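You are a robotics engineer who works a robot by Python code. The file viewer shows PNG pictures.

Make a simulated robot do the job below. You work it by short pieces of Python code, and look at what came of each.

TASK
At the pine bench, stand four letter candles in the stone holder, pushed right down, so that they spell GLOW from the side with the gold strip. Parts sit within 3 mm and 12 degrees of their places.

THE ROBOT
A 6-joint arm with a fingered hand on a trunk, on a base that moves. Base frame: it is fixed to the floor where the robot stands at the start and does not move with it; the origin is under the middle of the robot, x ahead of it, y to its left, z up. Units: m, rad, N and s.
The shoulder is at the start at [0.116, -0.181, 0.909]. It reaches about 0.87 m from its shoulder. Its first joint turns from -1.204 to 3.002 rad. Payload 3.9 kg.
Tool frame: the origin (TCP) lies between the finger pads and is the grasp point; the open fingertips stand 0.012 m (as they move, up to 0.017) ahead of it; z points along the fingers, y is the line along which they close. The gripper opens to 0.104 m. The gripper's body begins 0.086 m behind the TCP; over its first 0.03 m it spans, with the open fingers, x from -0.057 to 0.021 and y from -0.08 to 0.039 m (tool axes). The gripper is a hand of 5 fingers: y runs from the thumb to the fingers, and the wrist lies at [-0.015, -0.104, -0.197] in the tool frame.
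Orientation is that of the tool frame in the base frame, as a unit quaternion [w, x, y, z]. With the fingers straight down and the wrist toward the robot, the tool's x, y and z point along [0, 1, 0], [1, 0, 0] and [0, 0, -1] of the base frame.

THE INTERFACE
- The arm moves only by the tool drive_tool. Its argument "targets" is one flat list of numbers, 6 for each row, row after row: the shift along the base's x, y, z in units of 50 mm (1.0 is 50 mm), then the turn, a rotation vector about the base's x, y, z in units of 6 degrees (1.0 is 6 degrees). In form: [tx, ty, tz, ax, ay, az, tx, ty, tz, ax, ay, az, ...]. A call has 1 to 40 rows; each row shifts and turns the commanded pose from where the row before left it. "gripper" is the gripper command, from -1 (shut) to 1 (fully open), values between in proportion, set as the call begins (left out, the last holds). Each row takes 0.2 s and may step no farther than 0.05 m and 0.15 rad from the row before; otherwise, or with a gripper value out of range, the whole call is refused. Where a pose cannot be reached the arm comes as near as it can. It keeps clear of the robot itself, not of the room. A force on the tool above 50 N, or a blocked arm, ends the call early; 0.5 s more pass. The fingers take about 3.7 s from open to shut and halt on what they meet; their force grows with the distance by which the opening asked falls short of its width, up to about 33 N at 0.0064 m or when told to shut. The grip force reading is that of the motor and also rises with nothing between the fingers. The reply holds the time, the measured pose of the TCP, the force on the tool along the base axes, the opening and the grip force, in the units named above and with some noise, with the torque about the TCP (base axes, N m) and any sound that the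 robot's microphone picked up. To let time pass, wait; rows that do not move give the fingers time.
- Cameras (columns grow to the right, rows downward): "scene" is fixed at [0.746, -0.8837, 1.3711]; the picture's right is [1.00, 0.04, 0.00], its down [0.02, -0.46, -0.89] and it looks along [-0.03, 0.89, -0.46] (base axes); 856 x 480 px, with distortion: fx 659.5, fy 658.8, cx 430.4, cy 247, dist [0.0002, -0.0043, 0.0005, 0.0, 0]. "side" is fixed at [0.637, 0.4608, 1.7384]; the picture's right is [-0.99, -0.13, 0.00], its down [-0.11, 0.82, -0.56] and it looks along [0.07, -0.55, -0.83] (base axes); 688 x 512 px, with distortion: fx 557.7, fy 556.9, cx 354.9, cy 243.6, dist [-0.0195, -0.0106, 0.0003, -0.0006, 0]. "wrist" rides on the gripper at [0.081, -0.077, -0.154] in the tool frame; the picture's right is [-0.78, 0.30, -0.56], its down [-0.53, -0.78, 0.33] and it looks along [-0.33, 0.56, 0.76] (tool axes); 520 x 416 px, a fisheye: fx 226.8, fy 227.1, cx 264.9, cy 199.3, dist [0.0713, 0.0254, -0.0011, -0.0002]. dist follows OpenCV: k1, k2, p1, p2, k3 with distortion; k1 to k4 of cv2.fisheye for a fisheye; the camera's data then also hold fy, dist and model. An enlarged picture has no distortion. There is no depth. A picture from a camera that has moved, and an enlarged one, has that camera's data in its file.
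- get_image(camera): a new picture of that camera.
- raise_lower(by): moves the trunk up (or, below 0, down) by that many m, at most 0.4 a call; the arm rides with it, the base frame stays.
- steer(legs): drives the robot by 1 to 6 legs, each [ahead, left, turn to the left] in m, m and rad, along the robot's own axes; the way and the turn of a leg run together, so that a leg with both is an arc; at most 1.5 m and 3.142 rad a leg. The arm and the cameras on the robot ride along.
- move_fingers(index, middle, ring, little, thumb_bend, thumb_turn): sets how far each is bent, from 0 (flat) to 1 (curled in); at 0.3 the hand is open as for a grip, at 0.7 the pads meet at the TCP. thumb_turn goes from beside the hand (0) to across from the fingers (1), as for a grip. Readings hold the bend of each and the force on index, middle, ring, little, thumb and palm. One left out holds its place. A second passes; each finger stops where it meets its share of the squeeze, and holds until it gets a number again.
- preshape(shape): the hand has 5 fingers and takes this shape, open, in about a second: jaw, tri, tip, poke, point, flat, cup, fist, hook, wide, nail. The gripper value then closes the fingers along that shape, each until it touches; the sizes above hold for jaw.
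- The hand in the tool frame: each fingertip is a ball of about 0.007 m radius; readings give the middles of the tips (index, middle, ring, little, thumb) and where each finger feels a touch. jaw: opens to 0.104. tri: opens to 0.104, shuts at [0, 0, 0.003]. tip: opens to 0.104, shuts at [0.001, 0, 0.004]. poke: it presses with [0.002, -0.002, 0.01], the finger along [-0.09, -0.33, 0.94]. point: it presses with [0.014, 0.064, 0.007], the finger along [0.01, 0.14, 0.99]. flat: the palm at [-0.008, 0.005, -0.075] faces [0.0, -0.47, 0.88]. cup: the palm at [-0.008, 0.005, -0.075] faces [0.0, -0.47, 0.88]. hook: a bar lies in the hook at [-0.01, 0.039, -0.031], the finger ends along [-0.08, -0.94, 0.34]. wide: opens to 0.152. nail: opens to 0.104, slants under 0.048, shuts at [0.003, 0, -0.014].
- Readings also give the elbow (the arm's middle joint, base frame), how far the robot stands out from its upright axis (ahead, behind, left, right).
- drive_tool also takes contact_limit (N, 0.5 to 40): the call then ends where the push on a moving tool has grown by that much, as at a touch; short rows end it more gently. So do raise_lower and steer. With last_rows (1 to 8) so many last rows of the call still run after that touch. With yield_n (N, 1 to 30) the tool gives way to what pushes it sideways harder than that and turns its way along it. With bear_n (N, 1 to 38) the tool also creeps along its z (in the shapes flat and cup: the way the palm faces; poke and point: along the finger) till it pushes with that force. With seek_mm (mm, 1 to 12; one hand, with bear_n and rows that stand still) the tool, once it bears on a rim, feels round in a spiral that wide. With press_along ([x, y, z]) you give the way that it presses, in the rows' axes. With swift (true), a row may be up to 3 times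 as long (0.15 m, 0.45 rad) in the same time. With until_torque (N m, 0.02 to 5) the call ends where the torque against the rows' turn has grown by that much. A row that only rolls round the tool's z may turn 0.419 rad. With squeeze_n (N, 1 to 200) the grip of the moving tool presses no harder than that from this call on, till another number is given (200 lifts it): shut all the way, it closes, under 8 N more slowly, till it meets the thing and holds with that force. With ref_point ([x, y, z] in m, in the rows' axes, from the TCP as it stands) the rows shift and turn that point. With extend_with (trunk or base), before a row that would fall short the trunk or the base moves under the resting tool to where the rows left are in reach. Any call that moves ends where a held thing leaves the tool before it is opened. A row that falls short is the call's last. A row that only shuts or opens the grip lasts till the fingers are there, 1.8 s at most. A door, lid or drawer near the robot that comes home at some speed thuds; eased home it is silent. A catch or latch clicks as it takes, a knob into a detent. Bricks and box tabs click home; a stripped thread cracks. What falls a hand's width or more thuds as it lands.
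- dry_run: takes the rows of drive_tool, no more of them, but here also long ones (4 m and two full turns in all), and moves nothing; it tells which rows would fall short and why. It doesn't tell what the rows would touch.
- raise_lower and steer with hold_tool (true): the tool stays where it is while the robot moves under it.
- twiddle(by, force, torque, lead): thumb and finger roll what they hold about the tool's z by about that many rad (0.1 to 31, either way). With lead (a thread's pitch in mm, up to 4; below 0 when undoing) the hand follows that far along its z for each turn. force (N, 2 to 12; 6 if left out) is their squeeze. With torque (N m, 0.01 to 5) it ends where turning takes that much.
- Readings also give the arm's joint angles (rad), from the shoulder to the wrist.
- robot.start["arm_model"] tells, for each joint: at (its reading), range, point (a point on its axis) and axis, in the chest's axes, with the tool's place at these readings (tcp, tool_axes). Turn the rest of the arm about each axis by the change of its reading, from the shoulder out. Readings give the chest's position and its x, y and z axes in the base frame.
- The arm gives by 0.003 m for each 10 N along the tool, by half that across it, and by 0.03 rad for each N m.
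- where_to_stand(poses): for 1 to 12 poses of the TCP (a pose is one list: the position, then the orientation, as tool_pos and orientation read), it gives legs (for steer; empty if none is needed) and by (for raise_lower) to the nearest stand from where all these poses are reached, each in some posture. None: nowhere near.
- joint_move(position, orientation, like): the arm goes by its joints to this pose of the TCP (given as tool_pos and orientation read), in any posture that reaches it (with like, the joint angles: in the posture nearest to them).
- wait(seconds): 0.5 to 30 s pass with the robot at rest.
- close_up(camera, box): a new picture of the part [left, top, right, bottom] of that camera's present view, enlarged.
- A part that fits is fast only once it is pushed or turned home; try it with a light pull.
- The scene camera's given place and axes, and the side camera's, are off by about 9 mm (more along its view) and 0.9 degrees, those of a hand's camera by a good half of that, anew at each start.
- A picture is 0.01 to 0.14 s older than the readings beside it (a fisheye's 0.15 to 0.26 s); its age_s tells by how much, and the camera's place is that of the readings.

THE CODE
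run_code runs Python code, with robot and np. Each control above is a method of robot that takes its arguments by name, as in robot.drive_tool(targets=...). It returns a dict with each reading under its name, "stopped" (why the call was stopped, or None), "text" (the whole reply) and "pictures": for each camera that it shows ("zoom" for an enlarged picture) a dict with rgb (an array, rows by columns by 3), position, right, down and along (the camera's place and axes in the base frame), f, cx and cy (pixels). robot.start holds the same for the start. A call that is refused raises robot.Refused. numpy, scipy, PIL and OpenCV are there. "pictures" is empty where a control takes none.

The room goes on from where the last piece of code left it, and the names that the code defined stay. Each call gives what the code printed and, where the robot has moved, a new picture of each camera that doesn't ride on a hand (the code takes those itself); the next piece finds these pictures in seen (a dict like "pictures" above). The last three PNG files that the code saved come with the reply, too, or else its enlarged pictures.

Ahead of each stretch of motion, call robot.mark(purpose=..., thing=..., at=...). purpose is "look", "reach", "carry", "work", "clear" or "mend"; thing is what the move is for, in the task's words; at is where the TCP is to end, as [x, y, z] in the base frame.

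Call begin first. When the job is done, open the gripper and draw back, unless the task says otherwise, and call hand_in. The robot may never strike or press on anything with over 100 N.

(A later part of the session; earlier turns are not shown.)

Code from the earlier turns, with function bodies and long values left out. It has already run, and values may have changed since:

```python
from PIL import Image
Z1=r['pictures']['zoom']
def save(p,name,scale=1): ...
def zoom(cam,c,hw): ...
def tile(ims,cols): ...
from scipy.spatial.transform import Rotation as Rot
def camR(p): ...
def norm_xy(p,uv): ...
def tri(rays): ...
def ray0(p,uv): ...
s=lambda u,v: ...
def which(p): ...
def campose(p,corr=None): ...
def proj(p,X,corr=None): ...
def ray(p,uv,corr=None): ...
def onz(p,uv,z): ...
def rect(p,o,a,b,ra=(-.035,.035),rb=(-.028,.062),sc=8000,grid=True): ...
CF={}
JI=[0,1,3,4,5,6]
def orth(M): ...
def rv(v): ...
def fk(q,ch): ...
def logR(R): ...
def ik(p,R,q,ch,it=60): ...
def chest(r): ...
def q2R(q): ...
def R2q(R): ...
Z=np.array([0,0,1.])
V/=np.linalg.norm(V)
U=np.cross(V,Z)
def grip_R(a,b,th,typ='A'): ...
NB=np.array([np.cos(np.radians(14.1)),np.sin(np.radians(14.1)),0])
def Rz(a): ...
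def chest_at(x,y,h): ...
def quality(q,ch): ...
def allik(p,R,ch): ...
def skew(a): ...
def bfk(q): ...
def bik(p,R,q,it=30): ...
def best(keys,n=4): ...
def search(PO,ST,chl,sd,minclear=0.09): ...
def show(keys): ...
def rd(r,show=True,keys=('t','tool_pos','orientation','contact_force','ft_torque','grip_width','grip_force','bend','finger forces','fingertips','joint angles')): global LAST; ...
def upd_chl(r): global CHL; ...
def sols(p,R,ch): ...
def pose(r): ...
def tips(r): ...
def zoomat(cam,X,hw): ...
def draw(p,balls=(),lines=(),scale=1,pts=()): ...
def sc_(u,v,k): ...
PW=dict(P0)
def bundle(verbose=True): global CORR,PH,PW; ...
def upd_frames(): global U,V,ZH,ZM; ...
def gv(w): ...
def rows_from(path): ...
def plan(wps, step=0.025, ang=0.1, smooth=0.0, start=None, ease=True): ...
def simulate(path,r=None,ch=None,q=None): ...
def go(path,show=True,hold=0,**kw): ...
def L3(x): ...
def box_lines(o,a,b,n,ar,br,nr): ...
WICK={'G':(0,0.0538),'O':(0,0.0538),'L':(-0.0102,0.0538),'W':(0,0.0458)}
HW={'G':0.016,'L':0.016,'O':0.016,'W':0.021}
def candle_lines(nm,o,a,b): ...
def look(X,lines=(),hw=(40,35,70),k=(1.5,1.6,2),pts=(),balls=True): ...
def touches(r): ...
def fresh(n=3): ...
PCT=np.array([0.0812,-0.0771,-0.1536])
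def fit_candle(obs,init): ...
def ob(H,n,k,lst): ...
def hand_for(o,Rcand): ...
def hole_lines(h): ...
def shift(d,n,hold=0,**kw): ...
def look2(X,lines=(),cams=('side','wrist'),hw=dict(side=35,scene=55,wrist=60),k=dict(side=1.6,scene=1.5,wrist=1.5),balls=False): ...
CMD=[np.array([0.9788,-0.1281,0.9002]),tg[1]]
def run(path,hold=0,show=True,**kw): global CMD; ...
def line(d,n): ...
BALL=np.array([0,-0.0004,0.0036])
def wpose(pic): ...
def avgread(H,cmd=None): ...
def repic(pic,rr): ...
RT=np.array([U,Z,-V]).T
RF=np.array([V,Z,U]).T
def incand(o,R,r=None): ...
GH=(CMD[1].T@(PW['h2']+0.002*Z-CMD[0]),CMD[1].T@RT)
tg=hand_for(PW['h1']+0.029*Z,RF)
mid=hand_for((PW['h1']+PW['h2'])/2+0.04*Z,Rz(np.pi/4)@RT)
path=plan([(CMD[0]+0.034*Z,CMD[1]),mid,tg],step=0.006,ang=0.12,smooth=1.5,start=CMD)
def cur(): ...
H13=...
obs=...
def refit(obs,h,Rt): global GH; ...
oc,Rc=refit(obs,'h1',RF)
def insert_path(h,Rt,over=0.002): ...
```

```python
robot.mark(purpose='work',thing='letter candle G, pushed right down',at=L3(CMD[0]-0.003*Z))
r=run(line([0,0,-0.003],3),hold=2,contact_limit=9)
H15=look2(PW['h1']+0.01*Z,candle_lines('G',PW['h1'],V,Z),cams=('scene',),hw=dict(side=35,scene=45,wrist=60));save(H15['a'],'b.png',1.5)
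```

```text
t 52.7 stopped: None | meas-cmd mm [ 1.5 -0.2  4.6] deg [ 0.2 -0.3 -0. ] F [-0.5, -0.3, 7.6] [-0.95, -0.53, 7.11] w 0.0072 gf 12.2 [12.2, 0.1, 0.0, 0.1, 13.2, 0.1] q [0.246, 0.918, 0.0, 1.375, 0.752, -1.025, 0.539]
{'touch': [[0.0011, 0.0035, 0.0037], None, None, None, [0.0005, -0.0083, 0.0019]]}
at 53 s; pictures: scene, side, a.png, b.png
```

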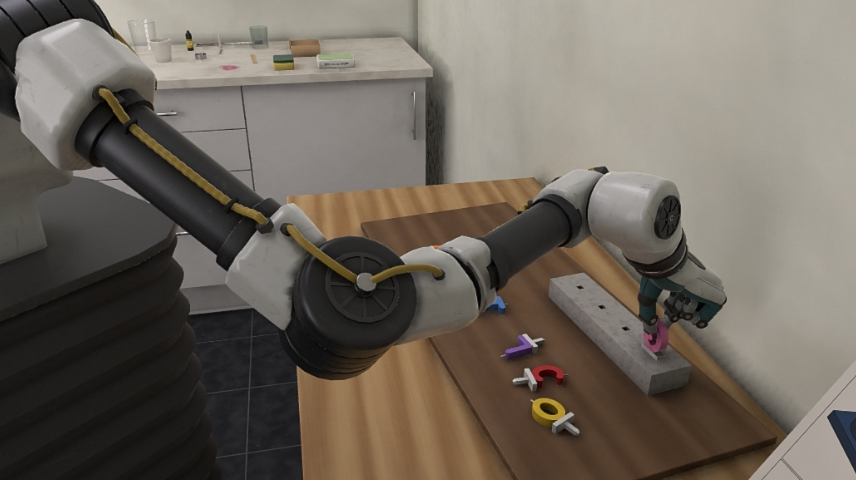

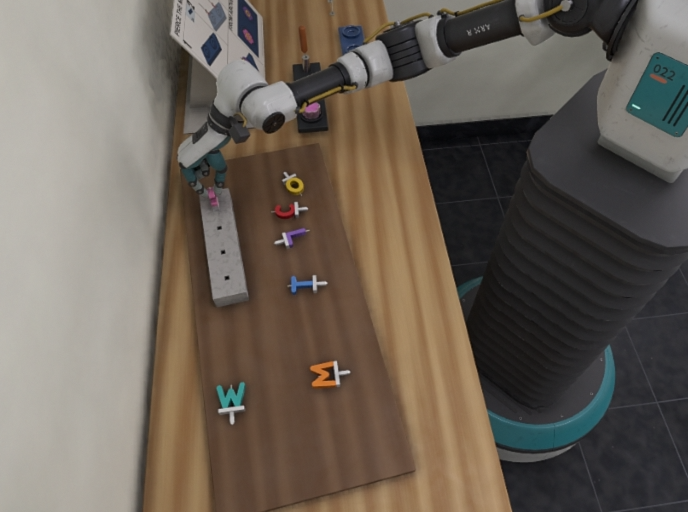

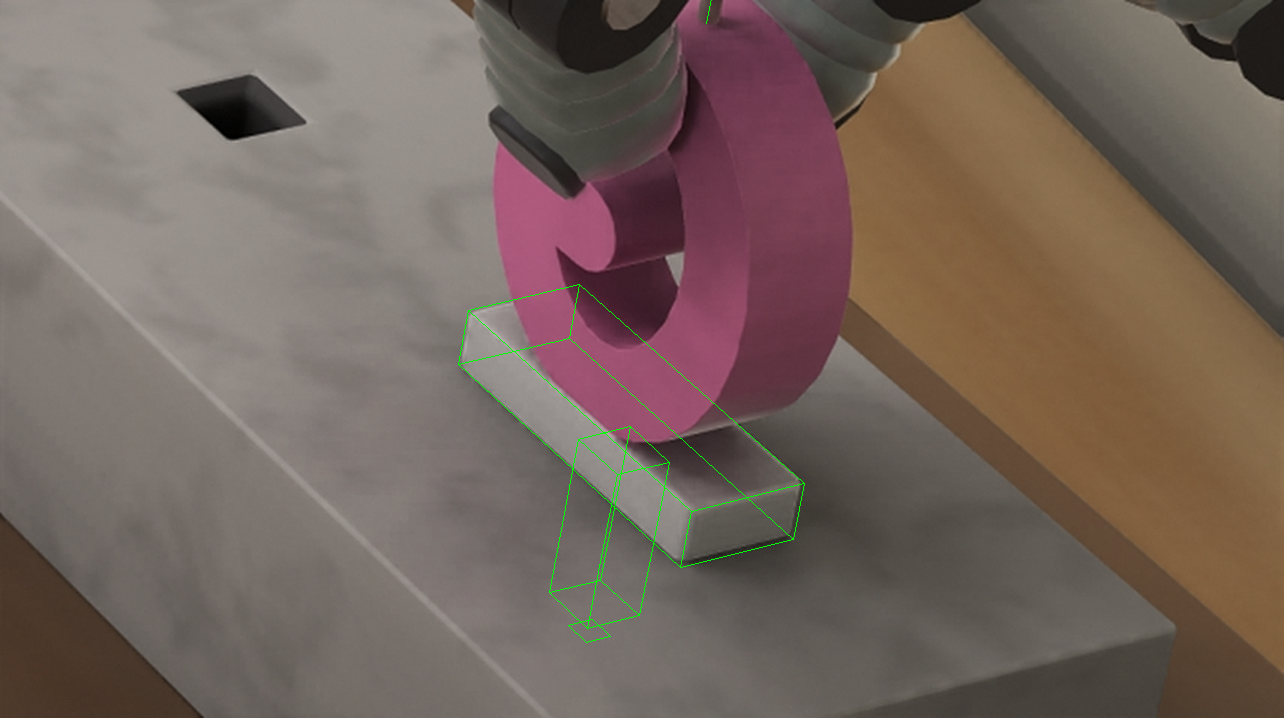

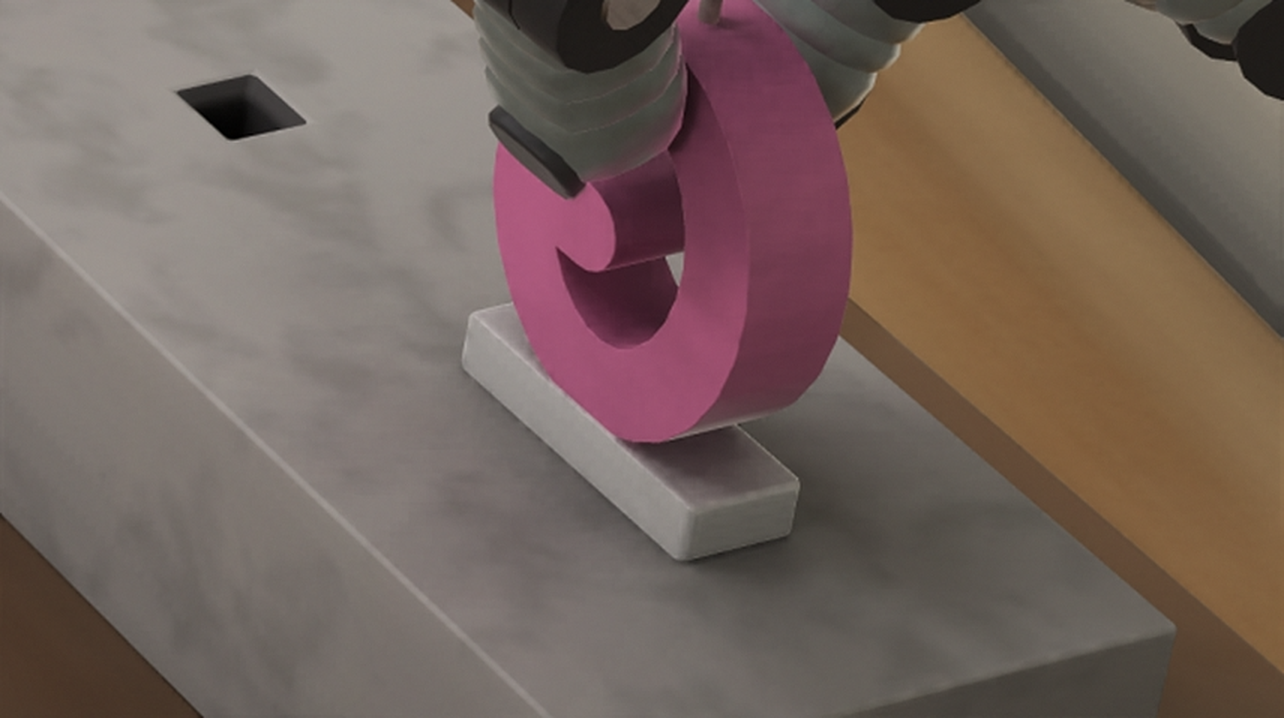

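```python
ch=chest(LAST)
for h in ('h3','h4'):
    for nm,(p,R) in dict(tmp50=(PW[h]+0.035*Z-0.01*U,grip_R(U,Z,50)),tmp55=(PW[h]+0.035*Z-0.01*U,grip_R(U,Z,55)),rg=(PW[h]+0.04*Z-0.01*U,grip_R(-V,Z,80)),rgup=(PW[h]+0.075*Z-0.01*U,grip_R(-V,Z,80))).items():
        for q,sv,mg,pts in sols(p,R,ch):
            if q[4]<0: print(h,nm,q.round(2),round(sv,3),round(mg,2))
for th in (45,50,54):
    o,a,b=CF['L'];R=grip_R(a,b,th);p=o+0.034*b-0.01*a
    for q,sv,mg,pts in sols(p,R,ch):
        if q[4]<0: print('pickL',th,q.round(2),round(sv,3),round(mg,2),pts[2:,2].round(3),p+R@PCT)
o,a,b=CF['W']
for th in (25,30,35):
    R=grip_R(a,b,th,'B');p=o+0.03*b
    for q,sv,mg,pts in sols(p,R,ch):
        if q[4]<0: print('pickW',th,q.round(2),round(sv,3),round(mg,2),pts[2:,2].round(3))
Hh=dict(a=zoomat('scene',CMD[0]+CMD[1]@[-0.01,-0.02,-0.07],130),b=zoomat('side',CMD[0]+CMD[1]@[0.01,-0.03,-0.08],70))
p,R=pose(LAST)
HB=np.array([[-0.012,0.03,-0.036,.009],[-0.011,0.008,-0.037,.008],[-0.031,0.028,-0.04,.009],[-0.028,0.005,-0.043,.008],[-0.047,0.022,-0.048,.008],[-0.042,0.003,-0.05,.008],[-0.048,0.015,-0.08,.011],[-0.045,-0.025,-0.115,.014]])
bl=[(p+R@x[:3],x[3]) for x in HB]
Image.fromarray(draw(Hh['a'],bl,scale=1.6)).save('a.png');Image.fromarray(draw(Hh['b'],bl,scale=1.6,pts=[p+R@PCT])).save('b.png')
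```

```text
h3 tmp50 [ 0.23  0.82  1.38  1.1  -0.78  0.57] 0.095 1.13
h3 tmp55 [ 0.25  0.79  1.41  0.96 -0.85  0.61] 0.101 1.11
h3 rg [ 0.86  0.25  0.74 -0.5  -1.7   1.97] 0.079 0.31
h3 rgup [ 0.88  0.26  0.82 -0.5  -1.78  1.91] 0.089 0.23
h4 tmp50 [ 0.32  0.66  1.4   0.89 -0.85  0.64] 0.109 1.07
h4 tmp55 [ 0.34  0.64  1.42  0.77 -0.92  0.65] 0.115 1.04
h4 rg [ 0.98  0.15  0.53 -0.56 -1.66  2.07] 0.057 0.35
h4 rgup [ 0.99  0.16  0.64 -0.57 -1.75  2.  ] 0.071 0.26
pickL 45 [-0.48  0.99  1.91  0.88 -0.31 -1.04] 0.053 0.6 [1.094 1.048 0.989 0.958] [ 0.7124 -0.2898  0.8899]
pickL 50 [-0.49  0.93  1.9   0.76 -0.24 -1.03] 0.047 0.61 [1.081 1.034 0.977 0.949] [ 0.7089 -0.2914  0.8752]
pickL 54 [-0.5   0.88  1.89  0.67 -0.19 -1.04] 0.042 0.63 [1.071 1.022 0.967 0.941] [ 0.707  -0.2923  0.8633]
pickW 25 [ 0.9   0.07  0.52 -0.08 -0.65  0.84] 0.043 0.48 [1.083 1.037 1.011 0.971]
pickW 30 [ 0.86  0.09  0.6   0.03 -0.63  0.8 ] 0.051 0.5 [1.07  1.028 1.002 0.964]
pickW 35 [ 0.82  0.11  0.65  0.15 -0.6   0.76] 0.056 0.52 [1.061 1.02  0.992 0.956]
at 53 s; pictures: a.png, b.png
```

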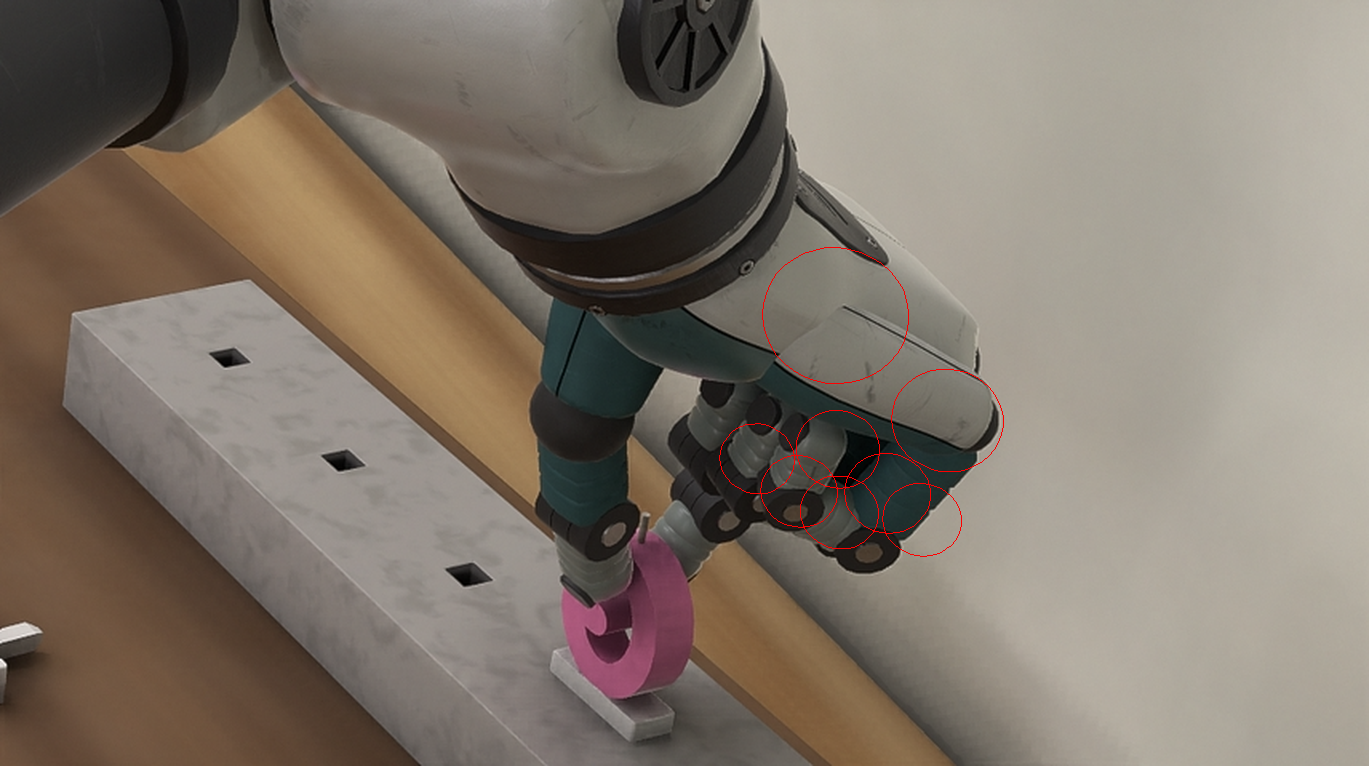

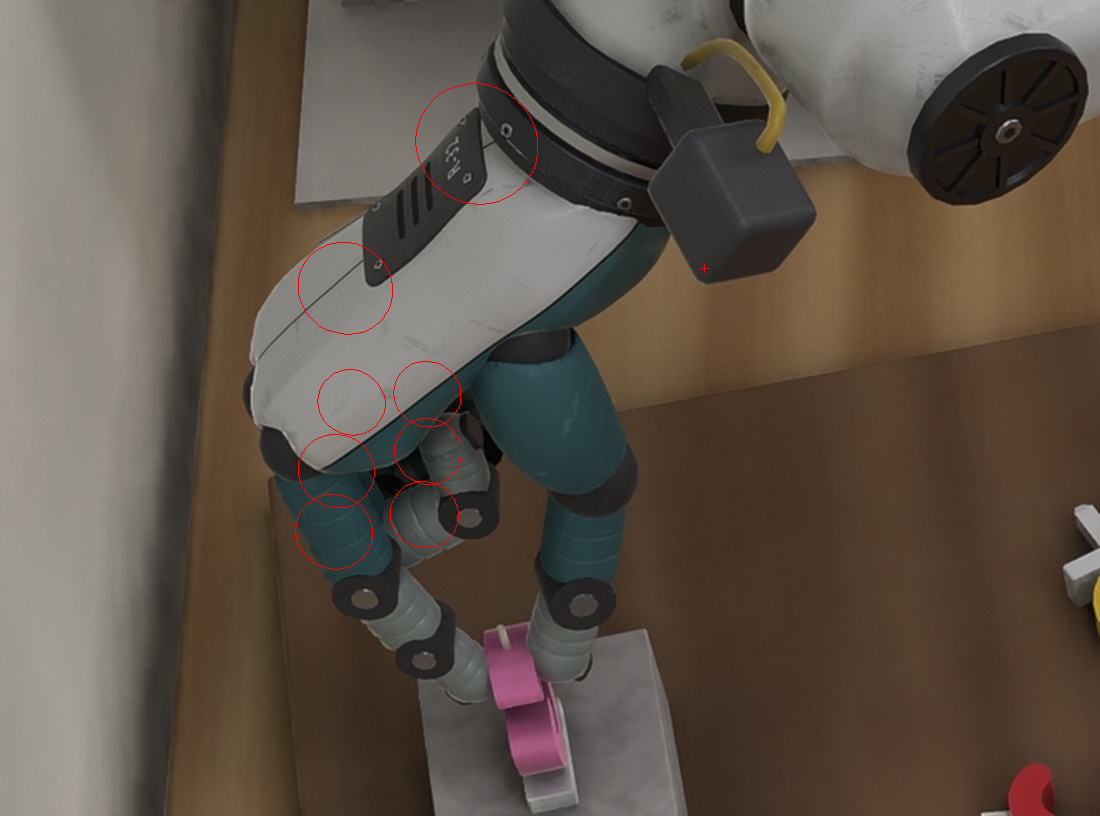

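```python
o,a,b=CF['L'];i1=rect(Z1,o+0.006*Z,a,b,ra=(-.09,.05),rb=(-.04,.1),sc=5000)
o,a,b=CF['O'];i2=rect(Z1,o+0.006*Z,a,b,ra=(-.06,.08),rb=(-.04,.1),sc=5000)
Image.fromarray(tile([i1,i2],2)).save('a.png')
HB=np.array([[-0.012,0.028,-0.033,.009],[-0.012,0.014,-0.033,.009],[-0.011,-0.004,-0.038,.008],[-0.031,0.026,-0.036,.009],[-0.031,0.012,-0.036,.009],[-0.028,-0.006,-0.043,.008],[-0.047,0.022,-0.043,.009],[-0.047,0.008,-0.043,.009],[-0.042,-0.006,-0.05,.008],[-0.048,0.015,-0.08,.011],[-0.047,0.012,-0.06,.009],[-0.046,-0.005,-0.098,.012],[-0.044,-0.025,-0.115,.014],[-0.015,-0.06,-0.138,.042],[-0.015,-0.104,-0.197,.052],[0.085,-0.084,-0.163,.02]])
def handballs(w):
    y=w/2+0.007
    return np.r_[HB,[[0,y,0.0036,.0075],[0,-y-.001,0.003,.0085],[0.002,y+0.012,-0.01,.008],[0.005,y*0.6+0.02,-0.032,.009],[0.002,-y-0.008,-0.018,.01],[0.004,-0.6*y-0.02,-0.048,.013]]]
STAND={'G':'h1'}
def stand_pts():
    P=[np.zeros((1,3))]
    for n,h in STAND.items():
        t=np.linspace(0,2*np.pi,24)
        if n in 'GO': ab=np.c_[17*np.cos(t),26+20*np.sin(t)].tolist()+[[0,50]]
        if n=='L': ab=[[a_,b_] for a_ in(-14,-6) for b_ in range(6,47,4)]+[[a_,14] for a_ in range(-6,17,4)]
        if n=='W': ab=[[sg*(14+(b_-6)*0.26),b_] for sg in(-1,1) for b_ in range(6,47,4)]+[[0,40]]
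        ab+=[[-HW[n]*1000,6],[HW[n]*1000,6]]
        P.append(np.array([PW[h]+(a_*V+b_*Z+n_*U)/1000 for a_,b_ in ab for n_ in(-6,0,6)]+[PW[h]+WICK[n][0]*V+WICK[n][1]*Z]))
    return np.concatenate(P)
def clearance(path,w):
    hb=handballs(w);SP=stand_pts();out=[]
    for p,R in path:
        X=p+hb[:,:3]@R.T;d1=np.linalg.norm(X[:,None]-SP,axis=2).min(1)-hb[:,3]
        l=np.abs((X-(PW['h1']+PW['h4'])/2+0.016*Z)@np.array([U,V,Z]).T)-[0.03,0.125,0.016];d2=np.linalg.norm(np.maximum(l,0),axis=1)-hb[:,3]
        d3=X[:,2]-ZM-hb[:,3];d3[len(HB):len(HB)+2]=1;d4=1.045-X@NB-hb[:,3];out.append([d1,d2,d3,d4])
    out=np.array(out)
    print('clear mm:',{k:(round(out[:,i].min()*1000,1),tuple(int(v) for v in np.unravel_index(out[:,i].argmin(),out[:,i].shape))) for i,k in enumerate(['candles','holder','mat','wall'])})
o,a,b=CF['L'];Rg=grip_R(a,b,45);cL=o+0.031*b-0.0102*a;cL[2]=ZM+0.008;pg=cL-Rg@BALL
path=plan([(CMD[0]+0.04*Z,CMD[1]),(0.5*(CMD[0]+pg)+0.07*Z,rv(0.55*logR(Rg@CMD[1].T))@CMD[1]),(pg+0.055*Z,Rg),(pg+0.016*Z,Rg)],step=0.016,ang=0.11,smooth=2,start=CMD)
simulate(path);clearance(path,0.026);print(robot.dry_run(targets=rows_from(path))['text'])
```

```text
rows 24 max err 0.0069 minsv 0.000 margin 0.49 min z of joints [1.074 1.057 1.009 0.978] max nb [0.538 0.633 0.837 0.869] end q [-0.47  1.07  0.    1.6  -1.08  0.26  0.97] max dq 0.73
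clear mm: {'candles': (np.float64(4.6), (2, 17)), 'holder': (np.float64(28.3), (0, 16)), 'mat': (np.float64(24.2), (24, 18)), 'wall': (np.float64(71.4), (0, 19))}
would fall short: row 11, 12, 13, 14, 16 (row 11: the arm can't take that pose from this posture; short by 0.004 m and 0.052 rad; another posture of the arm reaches the last pose; with extend_with the robot looks for a place from which the rows are in reach)
fingertips at the last pose, as now bent (base frame): [[0.828, -0.14, 0.855], [0.799, -0.165, 0.907], [0.807, -0.164, 0.923], [0.811, -0.164, 0.934], [0.837, -0.159, 0.857]]
at 53 s; pictures: scene, side, a.png
```

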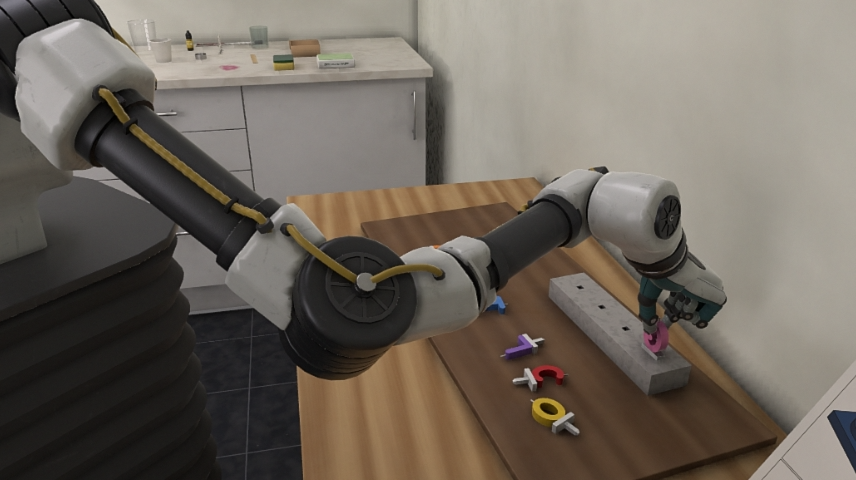

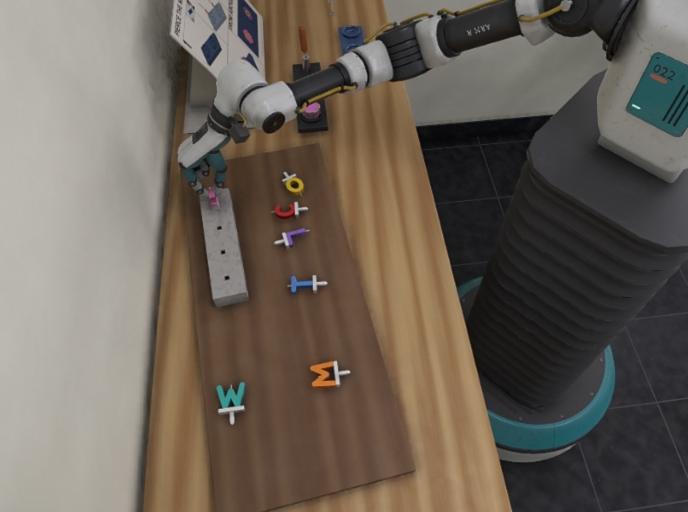

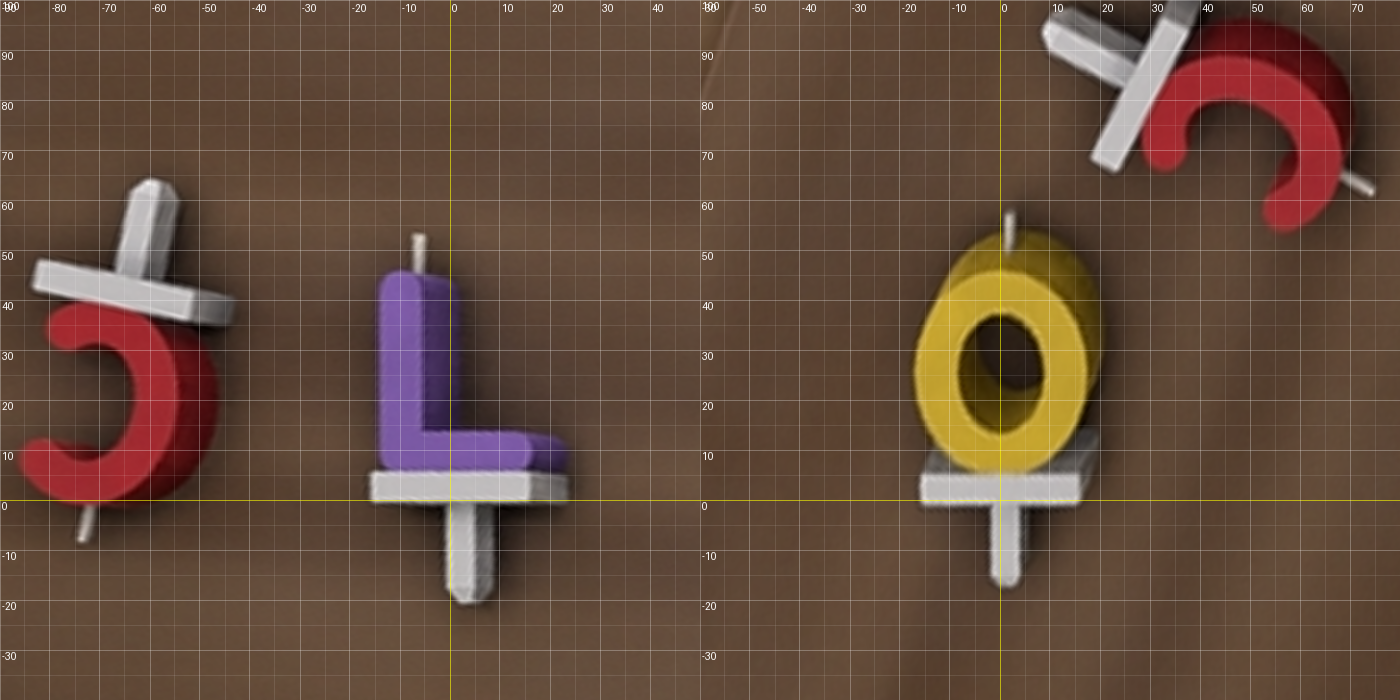

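```python
def q7(q): return np.array([q[0],q[1],0,q[2],q[3],q[4],q[5]])
def jplan(wps,step=0.018,ang=0.11,dqm=0.14,smooth=2,start=None,q0=None,ch=None,slow_end=0):
    ch=ch or chest(LAST);st=start or CMD;q,e=ik(*st,LAST['joint angles'] if q0 is None else q0,ch);Q=[q]
    for w in wps:
        if len(w)==7: Q.append(np.array(w));continue
        so=[q7(s_[0]) for s_ in sols(*w,ch) if s_[0][4]<0 and s_[0][1]<1.5];q=min(so,key=lambda x:np.abs(x-Q[-1]).sum());Q.append(ik(*w,q,ch)[0])
    def dens(A):
        p,R,_,_=bfk(A[:,JI]);d=np.maximum.reduce([np.linalg.norm(np.diff(p,axis=0),axis=1)/step,Rot.from_matrix(R[1:]@R[:-1].transpose(0,2,1)).magnitude()/ang,np.abs(np.diff(A,axis=0)).max(1)/dqm]);return np.r_[0,np.cumsum(d)]
    A=np.concatenate([np.linspace(a_,b_,60,endpoint=False) for a_,b_ in zip(Q[:-1],Q[1:])]+[Q[-1][None]]);s_=dens(A)
    t=np.linspace(0,s_[-1],int(20*s_[-1])+2);A=np.stack([np.interp(t,s_,A[:,i]) for i in range(7)],1)
    k=int(20*smooth);ker=np.hanning(2*k+3)[1:-1];ker/=ker.sum();n0=len(A);A=np.r_[np.repeat(A[:1],2*k,0),A,np.repeat(A[-1:],2*k,0)]
    A=np.stack([np.convolve(A[:,i],ker,'valid') for i in range(7)],1)[k//2:n0+2*k-k//2]
    idx=np.round(np.linspace(0,len(A)-1,int(np.ceil((len(A)-1)/20))+1)).astype(int)
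    P=[fk(A[i],ch)[:2] for i in idx];P[0]=(st[0],st[1]);P[-1]=wps[-1];return P
path=jplan([(CMD[0]+0.04*Z,CMD[1]),(pg+0.06*Z,Rg),(pg+0.016*Z,Rg)],step=0.015)
simulate(path);clearance(path,0.026);print(robot.dry_run(targets=rows_from(path))['text']);print(np.array([p for p,R in path]).round(3))
```

```text
Traceback (most recent call last):
  File "code44", line 16, in <module>
    path=jplan([(CMD[0]+0.04*Z,CMD[1]),(pg+0.06*Z,Rg),(pg+0.016*Z,Rg)],step=0.015)
  File "code44", line 7, in jplan
    so=[q7(s_[0]) for s_ in sols(*w,ch) if s_[0][4]<0 and s_[0][1]<1.5];q=min(so,key=lambda x:np.abs(x-Q[-1]).sum());Q.append(ik(*w,q,ch)[0])
                                                                          ~~~^^^^^^^^^^^^^^^^^^^^^^^^^^^^^^^^^^^^^^^
ValueError: min() iterable argument is empty
at 53 s; pictures: none, as the robot has not moved
```

```python
for th in (45,50):
  for yaw in (0,-10):
    R=Rz(np.radians(yaw))@grip_R(a,b,th)
    for d in ([0,0,0],[0,0,0.016],[0,0,0.03],[0,0.03,0.04],[0.03,0.03,0.05]):
        print(th,yaw,d,[(q.round(2).tolist(),round(sv,3)) for q,sv,mg,pts in sols(pg+d,R,ch) if q[4]<0])
```

```text
45 0 [0, 0, 0] [([-0.48, 1.0, 1.92, 0.86, -0.3, -1.0], np.float64(0.05))]
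45 0 [0, 0, 0.016] [([-0.53, 1.08, 1.94, 0.76, -0.26, -0.84], np.float64(0.037)), ([-1.14, 1.97, 1.58, -1.61, -0.59, 2.32], np.float64(0.065))]
45 0 [0, 0, 0.03] [([-0.59, 1.15, 1.95, 0.6, -0.2, -0.63], np.float64(0.024)), ([-1.03, 1.9, 1.61, -1.71, -0.48, 2.34], np.float64(0.046))]
45 0 [0, 0.03, 0.04] [([-0.41, 1.02, 1.99, 0.78, -0.42, -0.87], np.float64(0.052)), ([-1.06, 2.01, 1.62, -1.56, -0.52, 2.3], np.float64(0.07))]
45 0 [0.03, 0.03, 0.05] [([-0.35, 1.08, 1.93, 0.95, -0.42, -0.98], np.float64(0.053)), ([-1.04, 2.04, 1.53, -1.71, -0.5, 2.5], np.float64(0.068))]
45 -10 [0, 0, 0] [([-0.44, 0.85, 1.93, 0.45, -0.41, -0.66], np.float64(0.061))]
45 -10 [0, 0, 0.016] [([-0.48, 0.92, 1.96, 0.39, -0.4, -0.54], np.float64(0.049))]
45 -10 [0, 0, 0.03] [([-0.51, 0.99, 1.98, 0.32, -0.38, -0.4], np.float64(0.038)), ([-1.07, 1.87, 1.7, -1.26, -0.52, 1.97], np.float64(0.057))]
45 -10 [0, 0.03, 0.04] [([-0.36, 0.86, 2.01, 0.46, -0.56, -0.63], np.float64(0.066)), ([-1.1, 1.99, 1.71, -1.13, -0.57, 1.96], np.float64(0.071))]
45 -10 [0.03, 0.03, 0.05] [([-0.31, 0.93, 1.95, 0.57, -0.54, -0.68], np.float64(0.065)), ([-1.05, 2.0, 1.62, -1.27, -0.49, 2.14], np.float64(0.068))]
50 0 [0, 0, 0] [([-0.5, 0.94, 1.91, 0.73, -0.24, -0.99], np.float64(0.045))]
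50 0 [0, 0, 0.016] [([-0.54, 1.01, 1.93, 0.59, -0.2, -0.8], np.float64(0.034))]
50 0 [0, 0, 0.03] [([-0.59, 1.07, 1.93, 0.41, -0.16, -0.58], np.float64(0.023)), ([-1.1, 1.89, 1.62, -1.57, -0.6, 2.15], np.float64(0.053))]
50 0 [0, 0.03, 0.04] [([-0.44, 0.97, 1.98, 0.64, -0.35, -0.85], np.float64(0.049)), ([-1.12, 2.0, 1.64, -1.44, -0.62, 2.11], np.float64(0.075))]
50 0 [0.03, 0.03, 0.05] [([-0.38, 1.04, 1.93, 0.8, -0.34, -0.94], np.float64(0.049)), ([-1.08, 2.01, 1.55, -1.57, -0.58, 2.29], np.float64(0.074))]
50 -10 [0, 0, 0] [([-0.45, 0.79, 1.91, 0.29, -0.35, -0.63], np.float64(0.055))]
50 -10 [0, 0, 0.016] [([-0.48, 0.85, 1.94, 0.23, -0.35, -0.51], np.float64(0.045))]
50 -10 [0, 0, 0.03] [([-0.52, 0.91, 1.96, 0.15, -0.34, -0.37], np.float64(0.036)), ([-1.15, 1.9, 1.72, -1.18, -0.67, 1.86], np.float64(0.065))]
50 -10 [0, 0.03, 0.04] [([-0.38, 0.8, 2.0, 0.33, -0.5, -0.63], np.float64(0.065))]
50 -10 [0.03, 0.03, 0.05] [([-0.33, 0.87, 1.94, 0.43, -0.48, -0.66], np.float64(0.062)), ([-1.1, 2.0, 1.65, -1.17, -0.61, 1.97], np.float64(0.078))]
at 53 s; pictures: none, as the robot has not moved
```

```python
Rm=Rz(np.radians(-15))@Rg
path=jplan([(CMD[0]+0.04*Z,CMD[1]),(pg+[0.02,0.025,0.06],Rm),(pg+0.017*Z,Rg)],step=0.014,dqm=0.12)
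simulate(path);clearance(path,0.024);print(robot.dry_run(targets=rows_from(path))['text']);print(np.array([p for p,R in path]).round(3))
```

```text
rows 25 max err 0.0001 minsv 0.036 margin 0.52 min z of joints [1.067 1.042 1.01  0.979] max nb [0.538 0.634 0.838 0.869] end q [-0.54  1.08  0.    1.95  0.75 -0.25 -0.82] max dq 0.09
clear mm: {'candles': (np.float64(2.7), (2, 17)), 'holder': (np.float64(28.3), (0, 16)), 'mat': (np.float64(25.2), (25, 18)), 'wall': (np.float64(71.6), (2, 19))}
every row is in reach
fingertips at the last pose, as now bent (base frame): [[0.828, -0.14, 0.856], [0.799, -0.165, 0.908], [0.807, -0.164, 0.924], [0.811, -0.164, 0.935], [0.837, -0.159, 0.858]]
[[ 1.005 -0.175  0.904]
 [ 1.005 -0.175  0.908]
 [ 1.006 -0.175  0.918]
 [ 1.005 -0.175  0.93 ]
 [ 1.004 -0.174  0.938]
 [ 0.999 -0.173  0.937]
 [ 0.994 -0.172  0.932]
 [ 0.987 -0.17   0.927]
 [ 0.98  -0.168  0.923]
 [ 0.973 -0.165  0.918]
 [ 0.965 -0.162  0.915]
 [ 0.956 -0.159  0.911]
 [ 0.947 -0.156  0.908]
 [ 0.936 -0.152  0.905]
 [ 0.925 -0.148  0.903]
 [ 0.913 -0.144  0.902]
 [ 0.901 -0.14   0.901]
 [ 0.889 -0.136  0.901]
 [ 0.875 -0.131  0.901]
 [ 0.863 -0.128  0.901]
 [ 0.852 -0.126  0.899]
 [ 0.844 -0.128  0.891]
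 [ 0.838 -0.133  0.88 ]
 [ 0.833 -0.14   0.87 ]
 [ 0.83  -0.146  0.863]
 [ 0.829 -0.148  0.86 ]]
at 53 s; pictures: scene, side
```

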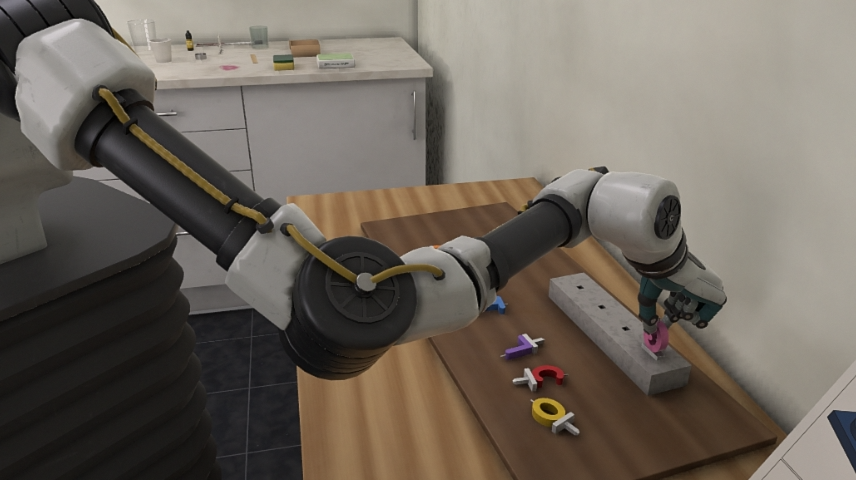

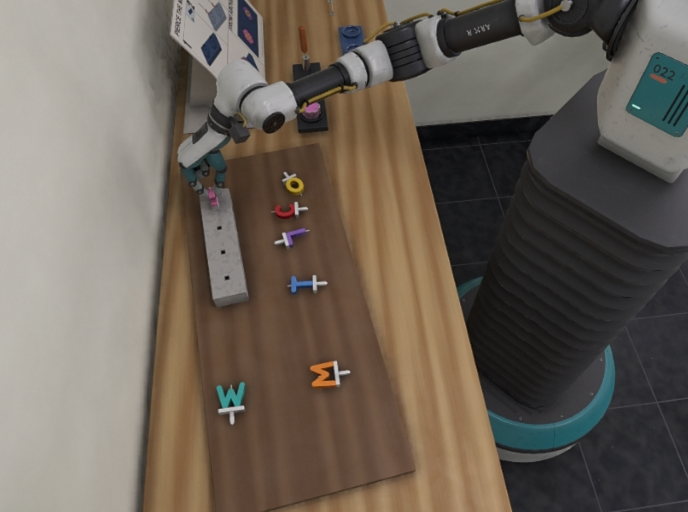

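```python
robot.mark(purpose='clear',thing='letter candle G',at=L3(CMD[0]+0.004*Z))
r=run(line([0,0,0.004],3),gripper=gv(0.026))
path=jplan([(CMD[0]+0.052*Z,CMD[1]),(pg+[0.02,0.025,0.06],Rm),(pg+0.017*Z,Rg)],step=0.014,dqm=0.12)
simulate(path);clearance(path[5:],0.026)
robot.mark(purpose='reach',thing='letter candle L',at=L3(pg))
r=run(path,hold=1)
o,a,b=CF['L'];RL=np.array([a,b,Z]).T;incand(o,RL)
H16=look2(cL+0.008*Z,candle_lines('L',*CF['L']),cams=('side','wrist'),balls=True)
```

```text
t 53.8 stopped: None | meas-cmd mm [ 0.5 -0.2 -0.8] deg [-0.1  0.1  0. ] F [0.4, 0.3, 0.4] None w 0.0274 gf 0.1 [0.1, 0.1, 0.0, 0.1, 0.0, 0.1] q [0.246, 0.918, 0.0, 1.381, 0.75, -1.033, 0.545]
rows 26 max err 0.0001 minsv 0.034 margin 0.51 min z of joints [1.07  1.044 1.01  0.979] max nb [0.542 0.637 0.838 0.869] end q [-0.55  1.09  0.    1.95  0.72 -0.24 -0.79] max dq 0.09
clear mm: {'candles': (np.float64(19.3), (3, 16)), 'holder': (np.float64(38.3), (10, 16)), 'mat': (np.float64(25.2), (21, 18)), 'wall': (np.float64(73.7), (0, 19))}
t 59.9 stopped: None | meas-cmd mm [ 0.4  0.4 -1.3] deg [-0.3 -0.   0. ] F [0.0, 0.5, -0.2] None w 0.0276 gf 0.2 [0.0, 0.0, 0.0, 0.1, 0.0, 0.0] q [-0.56, 1.1, 0.0, 1.953, 0.675, -0.239, -0.744]
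tips [[10.2, 30.0, 17.2], [-30.4, 30.9, 18.1]] touch None
at 60 s; pictures: scene, side, b.png, c.png
```

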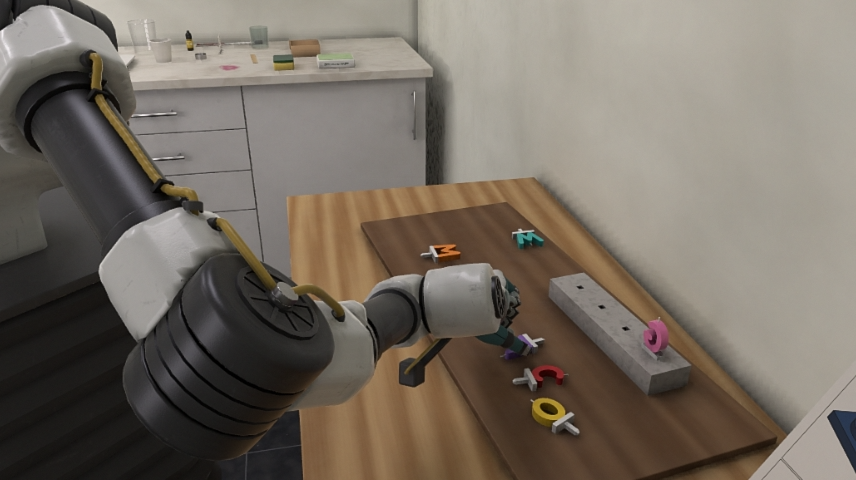

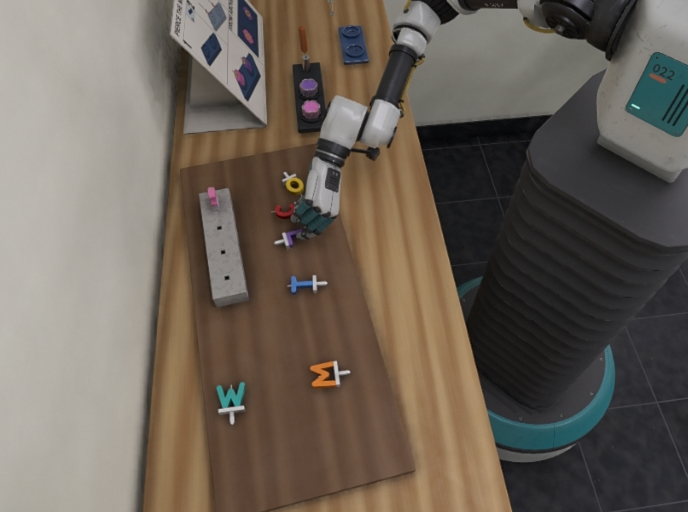

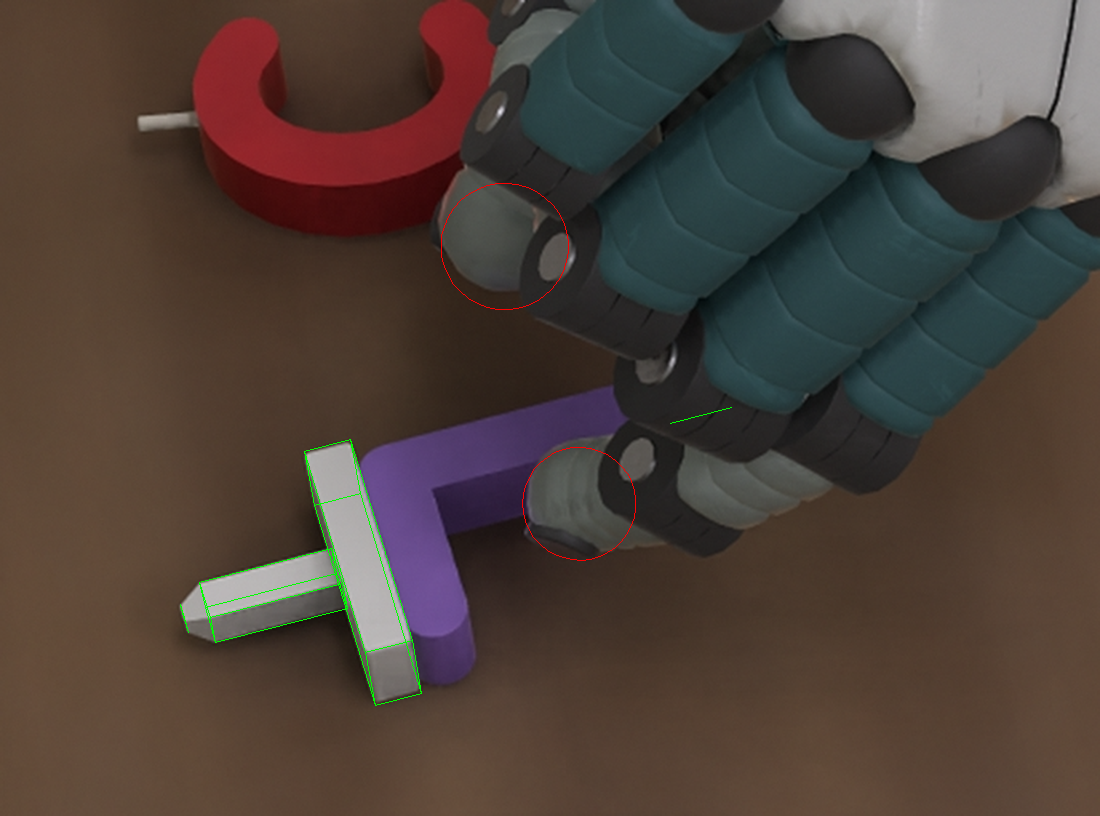

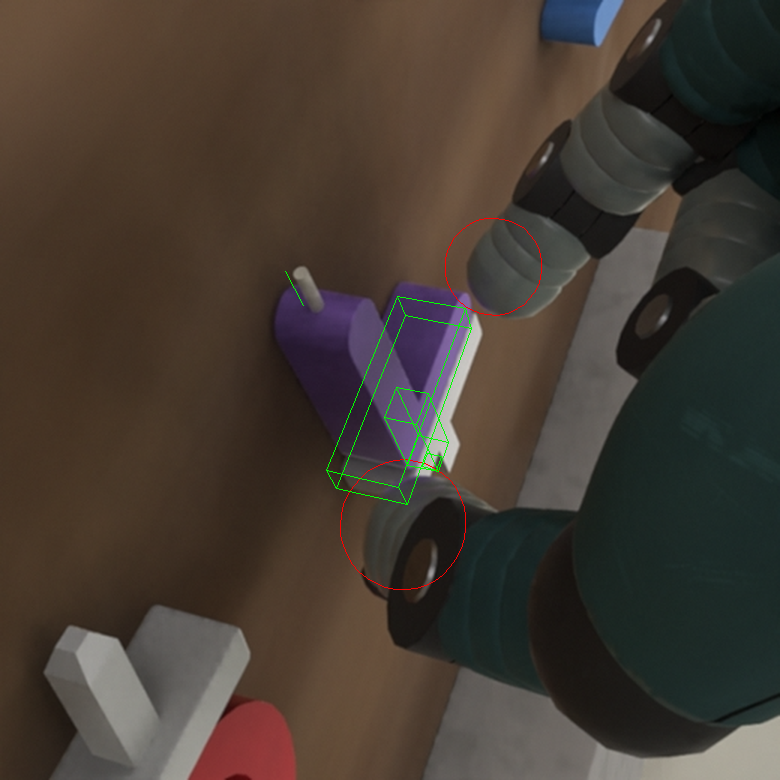

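```python
path=[(pg+z*Z,Rg) for z in (0.017,0.012,0.007,0.004,0.002,0.001,0,-0.001)]
r=run(path,contact_limit=3);incand(o,RL)
r=run([CMD,CMD],gripper=-1,squeeze_n=10);incand(o,RL)
H17=look2(cL,candle_lines('L',*CF['L']),cams=('scene','side','wrist'),balls=True)
```

```text
t 62.2 stopped: stopped in row 7: the force on the tool changed by as much as was asked; the commanded pose now lies on the row's line, as far along as the tool got | meas-cmd mm [ 0.9  1.9 -0.1] deg [-0.1  0.  -0. ] F [0.5, 0.4, 3.3] None w 0.0277 gf 0.1 [1.4, 0.0, 0.0, 0.0, 0.3, 0.1] q [-0.503, 1.016, 0.0, 1.929, 0.813, -0.293, -0.951]
{'touch': [[0.0028, 0.0214, 0.0116], None, None, None, [0.0025, -0.0241, 0.0126]], 'stopped in row 7': "the force on the tool changed by as much as was asked; the commanded pose now lies on the row's line, as far along as the tool got"}
tips [[11.4, 28.9, 0.5], [-29.2, 29.8, 1.2]] touch [[13.0, 25.7, -6.8], [-32.6, 24.8, -7.3]]
t 64.1 stopped: None | meas-cmd mm [-0.4 -0.8  2.3] deg [ 0.1 -0.2  0.2] F [1.3, -0.3, 6.4] [-0.12, 0.47, 3.37] w 0.0033 gf 10.2 [16.2, 0.0, 0.0, 0.0, 10.4, 0.0] q [-0.508, 1.021, 0.0, 1.93, 0.808, -0.284, -0.942]
{'touch': [[0.0031, 0.0061, 0.0072], None, None, None, [0.0001, -0.005, 0.0028]]}
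tips [[-0.6, 31.1, 1.5], [-19.2, 30.6, 4.3]] touch [[-2.9, 29.7, -1.6], [-14.0, 30.7, 3.7]]
at 64 s; pictures: scene, side, a.png, b.png, c.png
```

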